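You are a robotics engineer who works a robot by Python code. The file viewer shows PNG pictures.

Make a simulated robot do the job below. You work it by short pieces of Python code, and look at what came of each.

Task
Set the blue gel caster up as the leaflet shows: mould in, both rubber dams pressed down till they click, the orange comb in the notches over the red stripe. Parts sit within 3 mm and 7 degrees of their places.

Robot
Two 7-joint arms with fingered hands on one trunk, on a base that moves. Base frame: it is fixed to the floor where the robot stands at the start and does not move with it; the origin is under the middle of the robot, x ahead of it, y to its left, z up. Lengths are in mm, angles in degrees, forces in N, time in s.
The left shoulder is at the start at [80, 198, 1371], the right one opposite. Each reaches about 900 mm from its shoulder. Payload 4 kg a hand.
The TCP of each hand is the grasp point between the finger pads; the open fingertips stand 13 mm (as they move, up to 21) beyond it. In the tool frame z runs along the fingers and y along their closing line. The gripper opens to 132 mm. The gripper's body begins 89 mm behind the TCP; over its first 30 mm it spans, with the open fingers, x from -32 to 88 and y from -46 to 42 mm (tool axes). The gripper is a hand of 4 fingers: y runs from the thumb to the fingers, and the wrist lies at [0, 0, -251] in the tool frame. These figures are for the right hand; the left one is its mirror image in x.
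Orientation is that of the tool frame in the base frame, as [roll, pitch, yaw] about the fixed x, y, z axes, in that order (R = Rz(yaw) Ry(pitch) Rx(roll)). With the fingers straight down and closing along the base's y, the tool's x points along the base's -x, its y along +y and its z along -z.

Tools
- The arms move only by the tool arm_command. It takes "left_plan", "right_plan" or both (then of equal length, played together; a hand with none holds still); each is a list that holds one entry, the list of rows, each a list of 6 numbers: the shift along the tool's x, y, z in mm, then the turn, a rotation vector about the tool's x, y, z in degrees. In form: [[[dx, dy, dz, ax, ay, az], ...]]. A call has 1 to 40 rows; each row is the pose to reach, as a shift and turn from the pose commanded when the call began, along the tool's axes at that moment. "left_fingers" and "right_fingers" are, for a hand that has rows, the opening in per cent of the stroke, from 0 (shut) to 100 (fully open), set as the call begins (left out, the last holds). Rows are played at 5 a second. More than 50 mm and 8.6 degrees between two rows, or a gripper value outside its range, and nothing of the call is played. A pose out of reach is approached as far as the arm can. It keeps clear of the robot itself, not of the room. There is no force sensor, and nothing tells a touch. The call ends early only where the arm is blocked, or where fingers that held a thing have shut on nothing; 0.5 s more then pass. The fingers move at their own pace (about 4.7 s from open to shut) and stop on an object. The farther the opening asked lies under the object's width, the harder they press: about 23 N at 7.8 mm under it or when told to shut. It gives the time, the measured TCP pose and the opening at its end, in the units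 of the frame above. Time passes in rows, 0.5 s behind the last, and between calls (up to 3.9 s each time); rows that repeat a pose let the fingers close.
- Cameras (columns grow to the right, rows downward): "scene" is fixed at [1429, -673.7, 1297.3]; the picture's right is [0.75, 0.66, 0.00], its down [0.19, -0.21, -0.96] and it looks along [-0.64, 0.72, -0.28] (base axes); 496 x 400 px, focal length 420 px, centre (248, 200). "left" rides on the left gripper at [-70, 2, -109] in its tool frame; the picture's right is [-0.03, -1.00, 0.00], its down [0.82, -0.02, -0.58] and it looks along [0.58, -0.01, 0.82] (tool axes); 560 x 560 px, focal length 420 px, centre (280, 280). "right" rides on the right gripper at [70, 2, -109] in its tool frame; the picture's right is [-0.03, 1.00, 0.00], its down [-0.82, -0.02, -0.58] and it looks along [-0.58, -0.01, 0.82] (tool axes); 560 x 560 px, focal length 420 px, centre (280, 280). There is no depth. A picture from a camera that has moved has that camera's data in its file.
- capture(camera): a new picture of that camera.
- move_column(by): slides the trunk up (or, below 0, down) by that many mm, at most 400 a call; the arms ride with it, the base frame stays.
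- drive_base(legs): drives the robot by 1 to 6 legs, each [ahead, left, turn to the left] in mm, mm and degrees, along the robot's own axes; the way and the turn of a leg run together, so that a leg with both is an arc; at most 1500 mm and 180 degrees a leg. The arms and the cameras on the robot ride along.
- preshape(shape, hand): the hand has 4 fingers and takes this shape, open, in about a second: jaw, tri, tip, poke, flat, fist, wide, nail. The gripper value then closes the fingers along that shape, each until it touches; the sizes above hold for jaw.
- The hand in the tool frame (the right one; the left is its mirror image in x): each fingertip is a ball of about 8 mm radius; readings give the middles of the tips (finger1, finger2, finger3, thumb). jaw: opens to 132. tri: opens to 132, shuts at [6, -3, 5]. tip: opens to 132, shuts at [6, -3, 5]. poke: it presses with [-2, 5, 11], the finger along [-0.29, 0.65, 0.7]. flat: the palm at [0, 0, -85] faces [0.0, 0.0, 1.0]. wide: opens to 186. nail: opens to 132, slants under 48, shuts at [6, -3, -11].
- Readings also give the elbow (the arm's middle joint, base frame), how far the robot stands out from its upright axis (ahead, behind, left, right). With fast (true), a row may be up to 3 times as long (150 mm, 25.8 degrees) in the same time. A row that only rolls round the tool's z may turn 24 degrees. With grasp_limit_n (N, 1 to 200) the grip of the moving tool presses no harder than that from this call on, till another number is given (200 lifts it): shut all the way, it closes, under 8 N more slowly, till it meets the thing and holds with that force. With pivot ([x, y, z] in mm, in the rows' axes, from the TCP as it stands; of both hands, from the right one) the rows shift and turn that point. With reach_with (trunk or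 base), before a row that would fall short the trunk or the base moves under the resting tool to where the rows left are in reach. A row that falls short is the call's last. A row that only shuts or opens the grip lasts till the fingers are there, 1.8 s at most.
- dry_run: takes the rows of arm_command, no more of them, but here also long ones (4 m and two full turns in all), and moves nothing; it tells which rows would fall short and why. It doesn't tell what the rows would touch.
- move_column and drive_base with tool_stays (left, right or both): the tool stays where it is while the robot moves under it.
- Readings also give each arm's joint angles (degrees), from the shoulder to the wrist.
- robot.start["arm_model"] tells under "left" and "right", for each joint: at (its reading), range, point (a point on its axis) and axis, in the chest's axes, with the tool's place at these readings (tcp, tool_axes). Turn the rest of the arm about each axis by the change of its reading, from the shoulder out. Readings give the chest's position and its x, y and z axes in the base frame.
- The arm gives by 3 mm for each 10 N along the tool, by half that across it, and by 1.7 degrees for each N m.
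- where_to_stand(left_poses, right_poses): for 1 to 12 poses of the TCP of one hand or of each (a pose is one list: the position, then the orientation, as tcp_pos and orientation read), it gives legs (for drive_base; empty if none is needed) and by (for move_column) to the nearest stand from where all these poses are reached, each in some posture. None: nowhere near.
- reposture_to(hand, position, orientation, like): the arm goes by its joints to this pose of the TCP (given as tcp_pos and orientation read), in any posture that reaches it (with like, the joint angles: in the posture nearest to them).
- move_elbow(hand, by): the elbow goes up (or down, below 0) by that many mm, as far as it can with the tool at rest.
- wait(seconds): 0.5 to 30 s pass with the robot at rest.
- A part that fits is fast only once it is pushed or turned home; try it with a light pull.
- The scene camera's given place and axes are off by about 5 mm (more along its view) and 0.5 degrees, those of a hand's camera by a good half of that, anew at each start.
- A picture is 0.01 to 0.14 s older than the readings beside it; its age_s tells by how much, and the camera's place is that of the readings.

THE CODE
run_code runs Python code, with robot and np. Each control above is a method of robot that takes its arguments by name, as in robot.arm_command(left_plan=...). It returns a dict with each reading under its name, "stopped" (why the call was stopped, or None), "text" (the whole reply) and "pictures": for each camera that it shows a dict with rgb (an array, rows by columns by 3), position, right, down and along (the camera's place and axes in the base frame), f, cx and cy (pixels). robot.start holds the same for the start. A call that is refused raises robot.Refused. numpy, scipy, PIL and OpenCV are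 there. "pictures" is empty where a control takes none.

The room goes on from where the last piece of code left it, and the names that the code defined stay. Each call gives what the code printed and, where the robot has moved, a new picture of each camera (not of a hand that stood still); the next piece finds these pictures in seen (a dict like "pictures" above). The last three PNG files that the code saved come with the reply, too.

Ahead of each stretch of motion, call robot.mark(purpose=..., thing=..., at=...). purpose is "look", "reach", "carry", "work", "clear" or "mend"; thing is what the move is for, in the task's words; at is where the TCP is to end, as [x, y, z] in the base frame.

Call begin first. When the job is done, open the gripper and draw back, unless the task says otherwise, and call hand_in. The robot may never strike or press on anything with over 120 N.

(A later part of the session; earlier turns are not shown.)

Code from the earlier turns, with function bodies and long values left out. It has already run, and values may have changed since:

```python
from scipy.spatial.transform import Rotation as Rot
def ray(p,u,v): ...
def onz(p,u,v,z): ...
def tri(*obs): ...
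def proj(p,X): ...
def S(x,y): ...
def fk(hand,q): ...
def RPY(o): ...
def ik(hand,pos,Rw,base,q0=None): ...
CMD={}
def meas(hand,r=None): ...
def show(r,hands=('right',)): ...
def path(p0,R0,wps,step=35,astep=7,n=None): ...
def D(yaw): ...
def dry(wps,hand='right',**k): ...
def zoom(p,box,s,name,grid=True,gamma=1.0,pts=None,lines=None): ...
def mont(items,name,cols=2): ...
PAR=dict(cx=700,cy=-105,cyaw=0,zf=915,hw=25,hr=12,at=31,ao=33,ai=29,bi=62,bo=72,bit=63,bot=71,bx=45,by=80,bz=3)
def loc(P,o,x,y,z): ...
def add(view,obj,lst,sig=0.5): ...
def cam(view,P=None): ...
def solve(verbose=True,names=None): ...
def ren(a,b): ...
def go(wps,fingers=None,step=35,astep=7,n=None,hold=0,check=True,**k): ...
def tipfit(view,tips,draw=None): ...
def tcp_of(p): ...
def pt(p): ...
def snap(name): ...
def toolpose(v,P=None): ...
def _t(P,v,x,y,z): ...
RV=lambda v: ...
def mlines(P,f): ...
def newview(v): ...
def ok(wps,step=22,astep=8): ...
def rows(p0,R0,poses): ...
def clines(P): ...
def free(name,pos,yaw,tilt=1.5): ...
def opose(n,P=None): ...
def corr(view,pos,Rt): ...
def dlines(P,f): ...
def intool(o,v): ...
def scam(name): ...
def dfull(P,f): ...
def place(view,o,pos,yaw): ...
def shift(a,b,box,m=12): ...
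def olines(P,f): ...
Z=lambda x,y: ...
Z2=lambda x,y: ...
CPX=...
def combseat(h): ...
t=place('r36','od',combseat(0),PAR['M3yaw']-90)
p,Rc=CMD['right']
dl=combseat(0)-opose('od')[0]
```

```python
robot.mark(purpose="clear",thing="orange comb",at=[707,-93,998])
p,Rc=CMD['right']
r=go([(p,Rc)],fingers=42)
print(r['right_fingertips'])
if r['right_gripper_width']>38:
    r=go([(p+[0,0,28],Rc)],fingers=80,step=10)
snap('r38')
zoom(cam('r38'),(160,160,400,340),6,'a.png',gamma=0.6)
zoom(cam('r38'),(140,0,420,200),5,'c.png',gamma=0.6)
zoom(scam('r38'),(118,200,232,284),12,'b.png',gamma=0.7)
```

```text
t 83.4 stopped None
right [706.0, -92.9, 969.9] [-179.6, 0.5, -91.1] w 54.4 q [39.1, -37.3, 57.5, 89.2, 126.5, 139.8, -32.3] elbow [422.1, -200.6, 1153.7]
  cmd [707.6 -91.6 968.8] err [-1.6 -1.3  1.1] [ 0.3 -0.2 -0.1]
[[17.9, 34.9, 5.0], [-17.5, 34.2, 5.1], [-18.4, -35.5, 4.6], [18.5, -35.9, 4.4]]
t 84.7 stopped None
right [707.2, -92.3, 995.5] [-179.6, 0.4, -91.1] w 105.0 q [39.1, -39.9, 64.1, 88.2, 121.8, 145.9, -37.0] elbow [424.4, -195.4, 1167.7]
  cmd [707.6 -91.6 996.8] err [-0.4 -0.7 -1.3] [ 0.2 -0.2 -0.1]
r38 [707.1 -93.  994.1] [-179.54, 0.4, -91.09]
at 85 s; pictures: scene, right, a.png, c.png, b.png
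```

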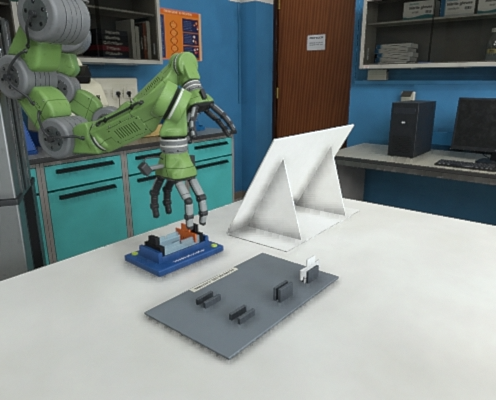

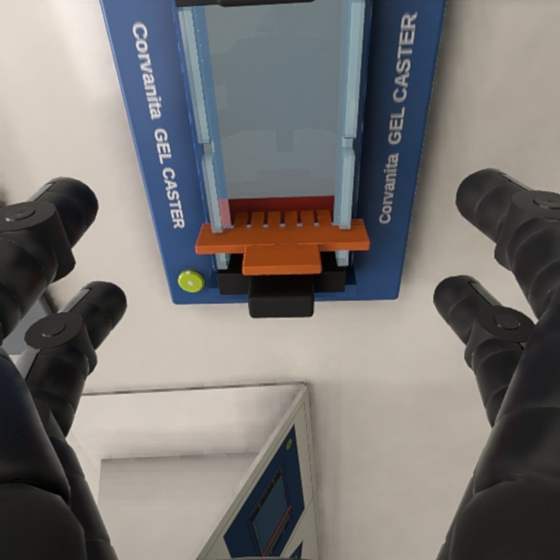

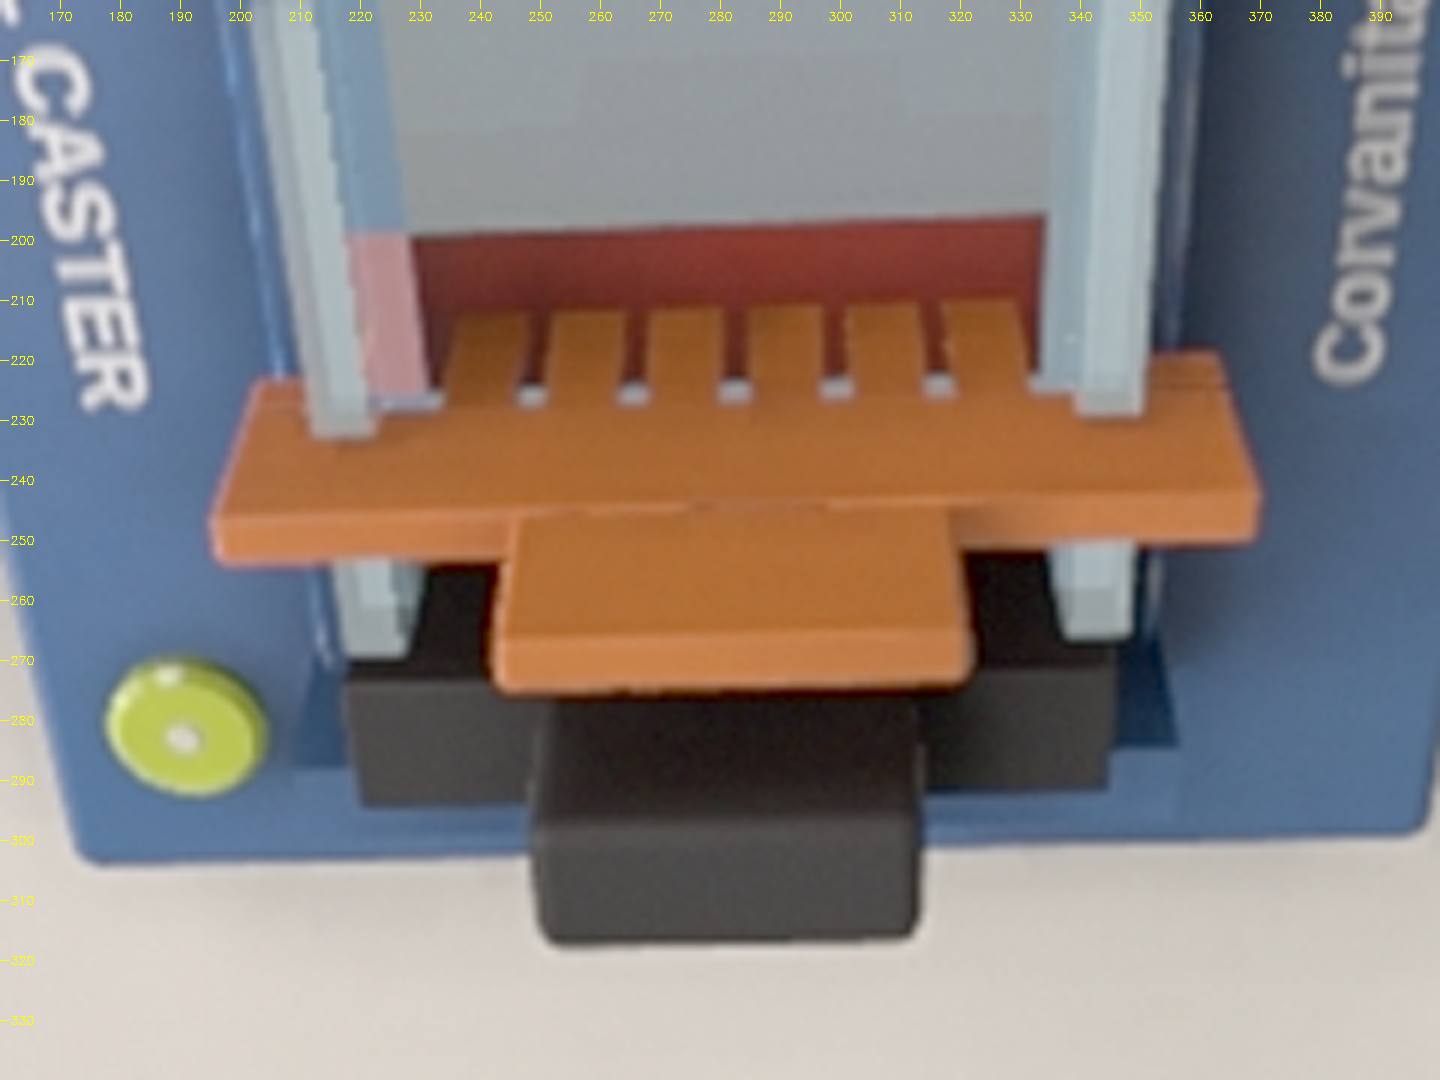

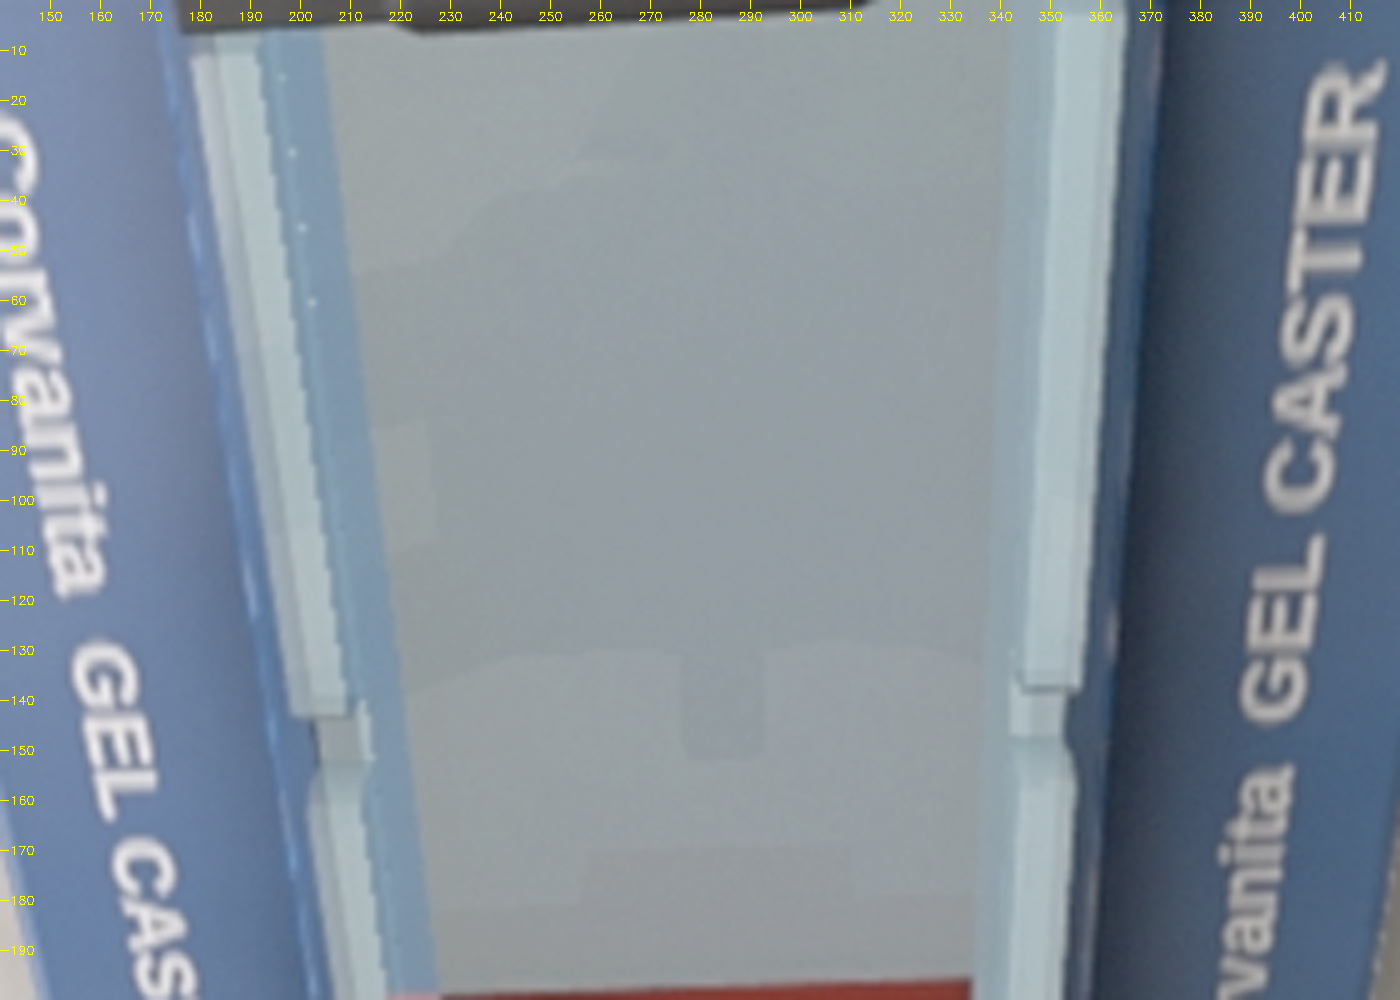

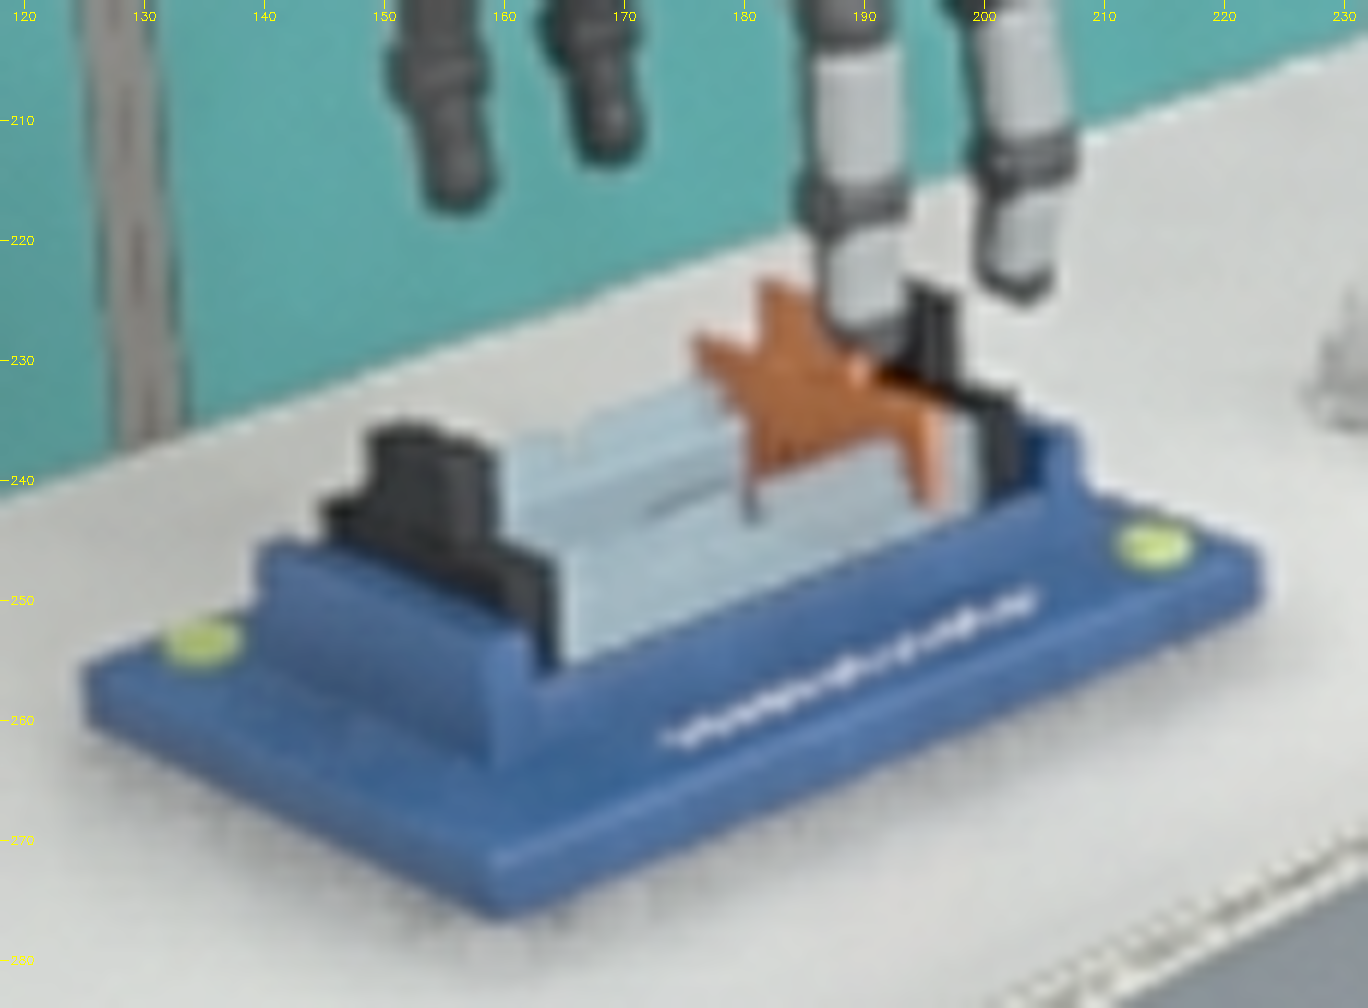

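```python
newview('r38');free('of',[707,-74,923],89.5,5)
add('r38','of',[('-ot,-otw,oh',*Z(497,640)),('-ot,otw,oh',*Z(969,628)),('ot,-otw,oh',*Z(500,692)),('ot,otw,oh',*Z(968,682)),('-ot,-ow,osh',*Z(211,516)),('-ot,ow,osh',*Z(1261,489)),('ot,ow,osh',*Z(1256,540)),('ot,-ow,osh',*Z(218,565)),('-ot,ow,ohk',*Z(1216,351)),('-ot,-ow,ohk',*Z(257,383)),('-ot,-otb,oz0',*Z(458,314)),('-ot,otb,oz0',*Z(1015,297))],0.6)
add('s','of',[('-ot,ow,osh',175.7,228),('-ot,otw,oh',181.1,223.2)],0.5)
add('r38','M3',[('-mi,ys2,mf',*Z(411,237)),('mi,ys2,mf',*Z(1046,212)),('-mw,yn+nwt,mh',*Z(313,439)),('mw,yn+nwt,mh',*Z(1143,417)),('-mw,-mlt,mh',*Z(348,659)),('mw,-mlt,mh',*Z(1131,637)),('-mw,mlt,mh',*Z2(192,56))])
add('r38','K',[('bx,by,zf+bz',*Z(184,739)),('at,bit,zf+hw',*Z(293,769)),('-at,bit,zf+hw',*Z(1180,746))])
add('r38','eg',[('-dt,-dw,dh',*Z(346,682)),('-dt,dw,dh',*Z(1117,665)),('dt,-dw,dh',*Z(361,808)),('dt,dw,dh',*Z(1108,790))])
solve(names=['Kx','Ky','Kyaw','zf','M3x','M3y','M3z','M3yaw','ofx','ofy','ofz','ofyaw','ofa','ofb','egx','egy','egz','egyaw','ega','egb','dgz']);print('comb off seat',opose('of')[0]-combseat(0))
p,Rc=CMD['right']
for w in ([([735,-85,1008],Rc),([775,-75,1050],Rc)],[([745,-95,1008],Rc),([800,-100,1060],Rc)]):
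    print(w[-1][0],ok(w))
```

```text
zf=916.92±0.6 dgz=918.38±0.9 Kx=707.69±0.5 Ky=-107.81±0.4 Kyaw=-0.26±0.2 M3x=706.91±0.4 M3y=-107.80±0.4 M3z=918.45±0.7 M3yaw=179.72±0.1 egx=707.89±0.5 egy=-51.74±0.5 egz=918.15±0.8 egyaw=89.53±0.2 ega=-0.47±0.5 egb=0.28±0.3 ofx=706.80±0.5 ofy=-73.59±0.6 ofz=923.54±0.8 ofyaw=89.56±0.3 ofa=-0.39±0.4 ofb=-0.08±0.3
rms 0.6249376868708647
  out r10 e 0,dtw,zm+dh [-1.3 -0.3]
  out r12 da 0,-dtw,dH [1.7 0.1]
  out r24 C -at,bot,zf+hw [-2.   0.2]
  out r29 o -ot,ohj,zm+ob [-1.5 -0.4]
  out s oc ot,-ow,osh [-1.7  0.4]
comb off seat [-0.3  0.3  0.5]
[775, -75, 1050] (5, 'ok')
[800, -100, 1060] (6, 'ok')
at 85 s; pictures: scene
```

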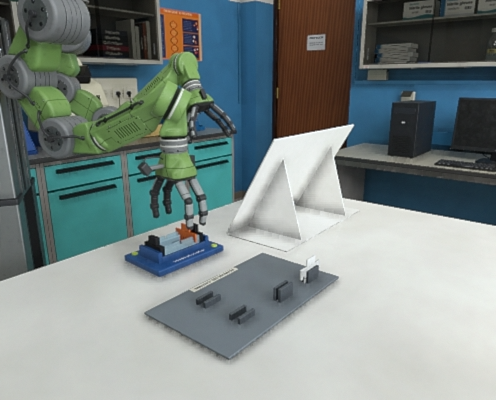

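```python
robot.mark(purpose="clear",thing="gel caster",at=[800,-100,1060])
r=go([([745,-95,1008],Rc),([800,-100,1060],Rc)],fingers=100,step=22)
snap('r39')
zoom(scam('r39'),(110,170,360,370),6,'b.png',gamma=0.8,grid=False)
```

```text
t 86.5 stopped None
right [800.6, -102.9, 1059.0] [-179.8, 0.4, -91.2] w 131.6 q [45.2, -26.3, 81.4, 59.5, 117.3, 151.5, -47.7] elbow [515.1, -174.6, 1216.4]
  cmd [ 800. -100. 1060.] err [ 0.6 -2.9 -1. ] [ 0.2  0.  -0.2]
r39 [ 799.8 -101.4 1055.9] [-179.63, 0.47, -91.03]
at 87 s; pictures: scene, right, b.png
```

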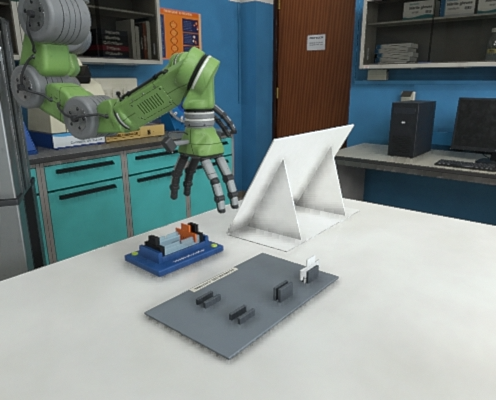

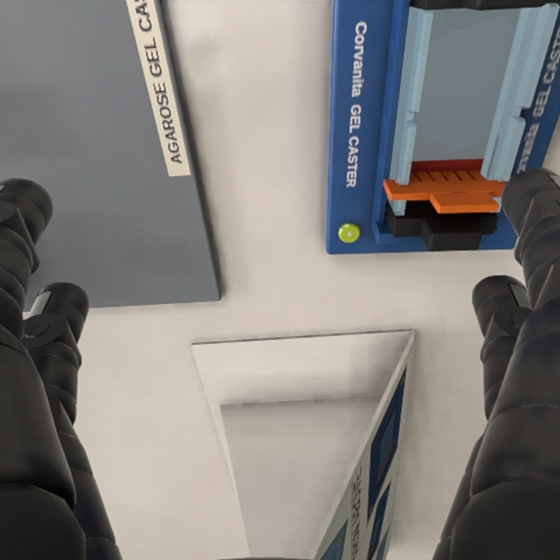

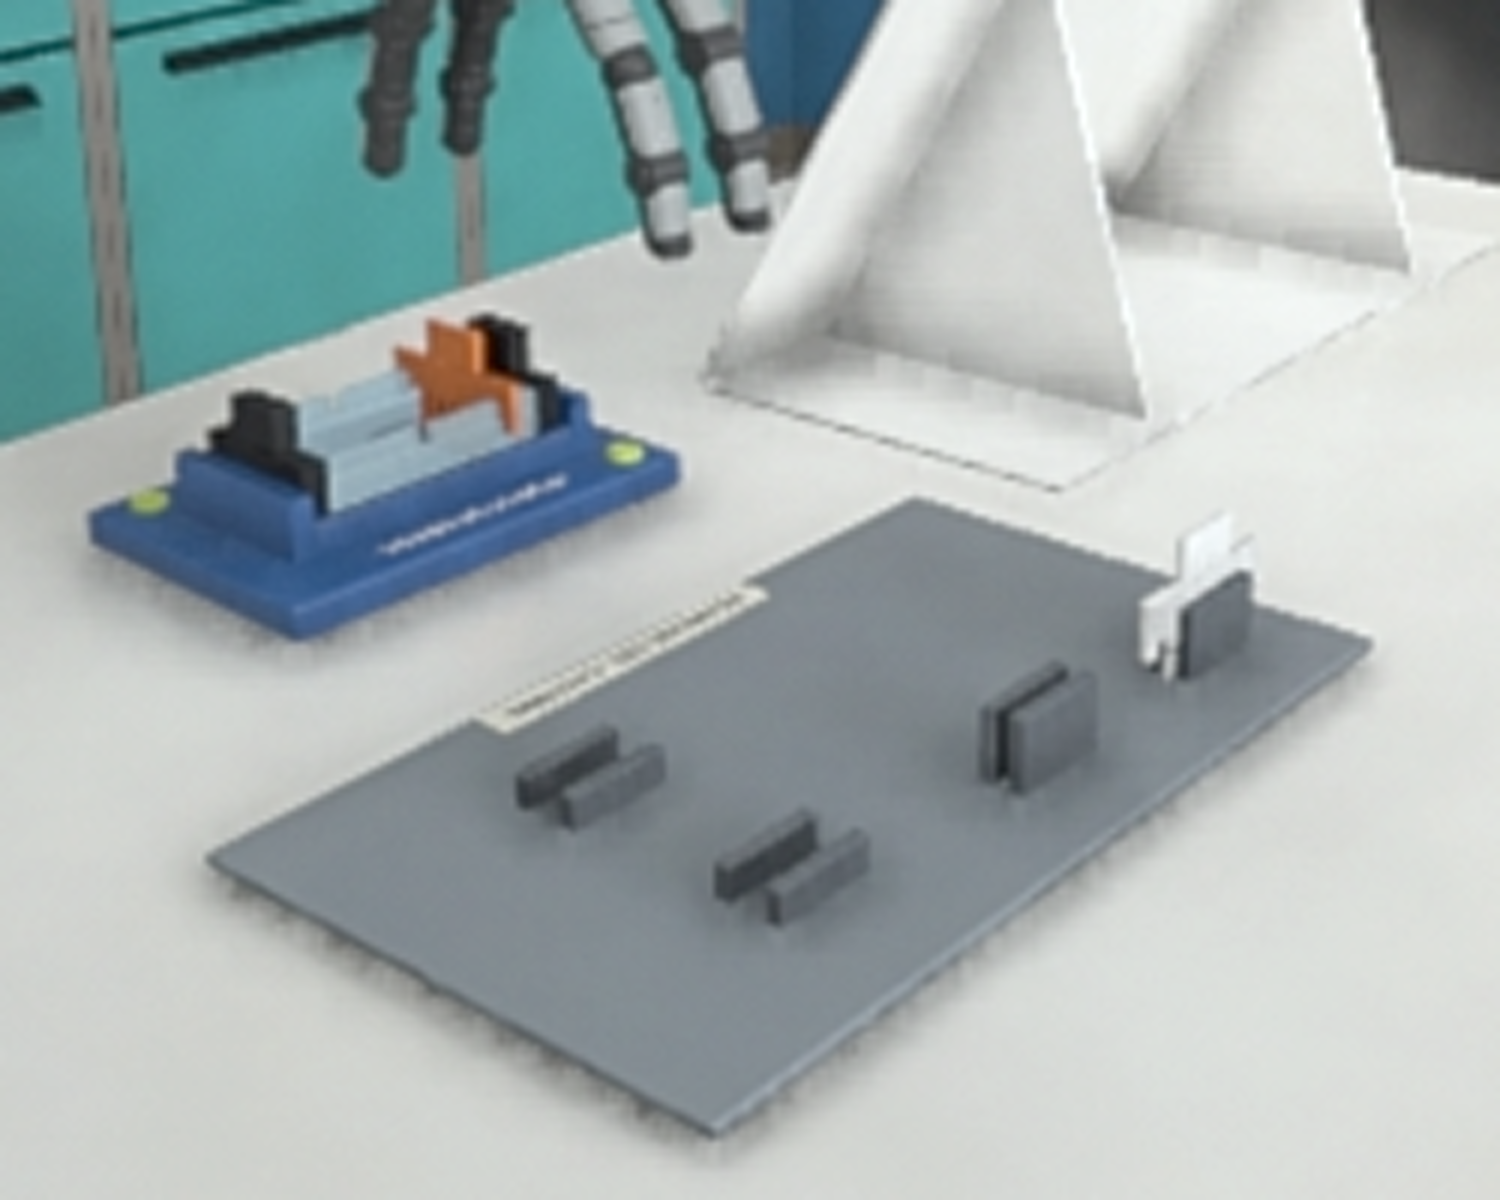

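Request:
hand_in()

```text
Handed in.
```

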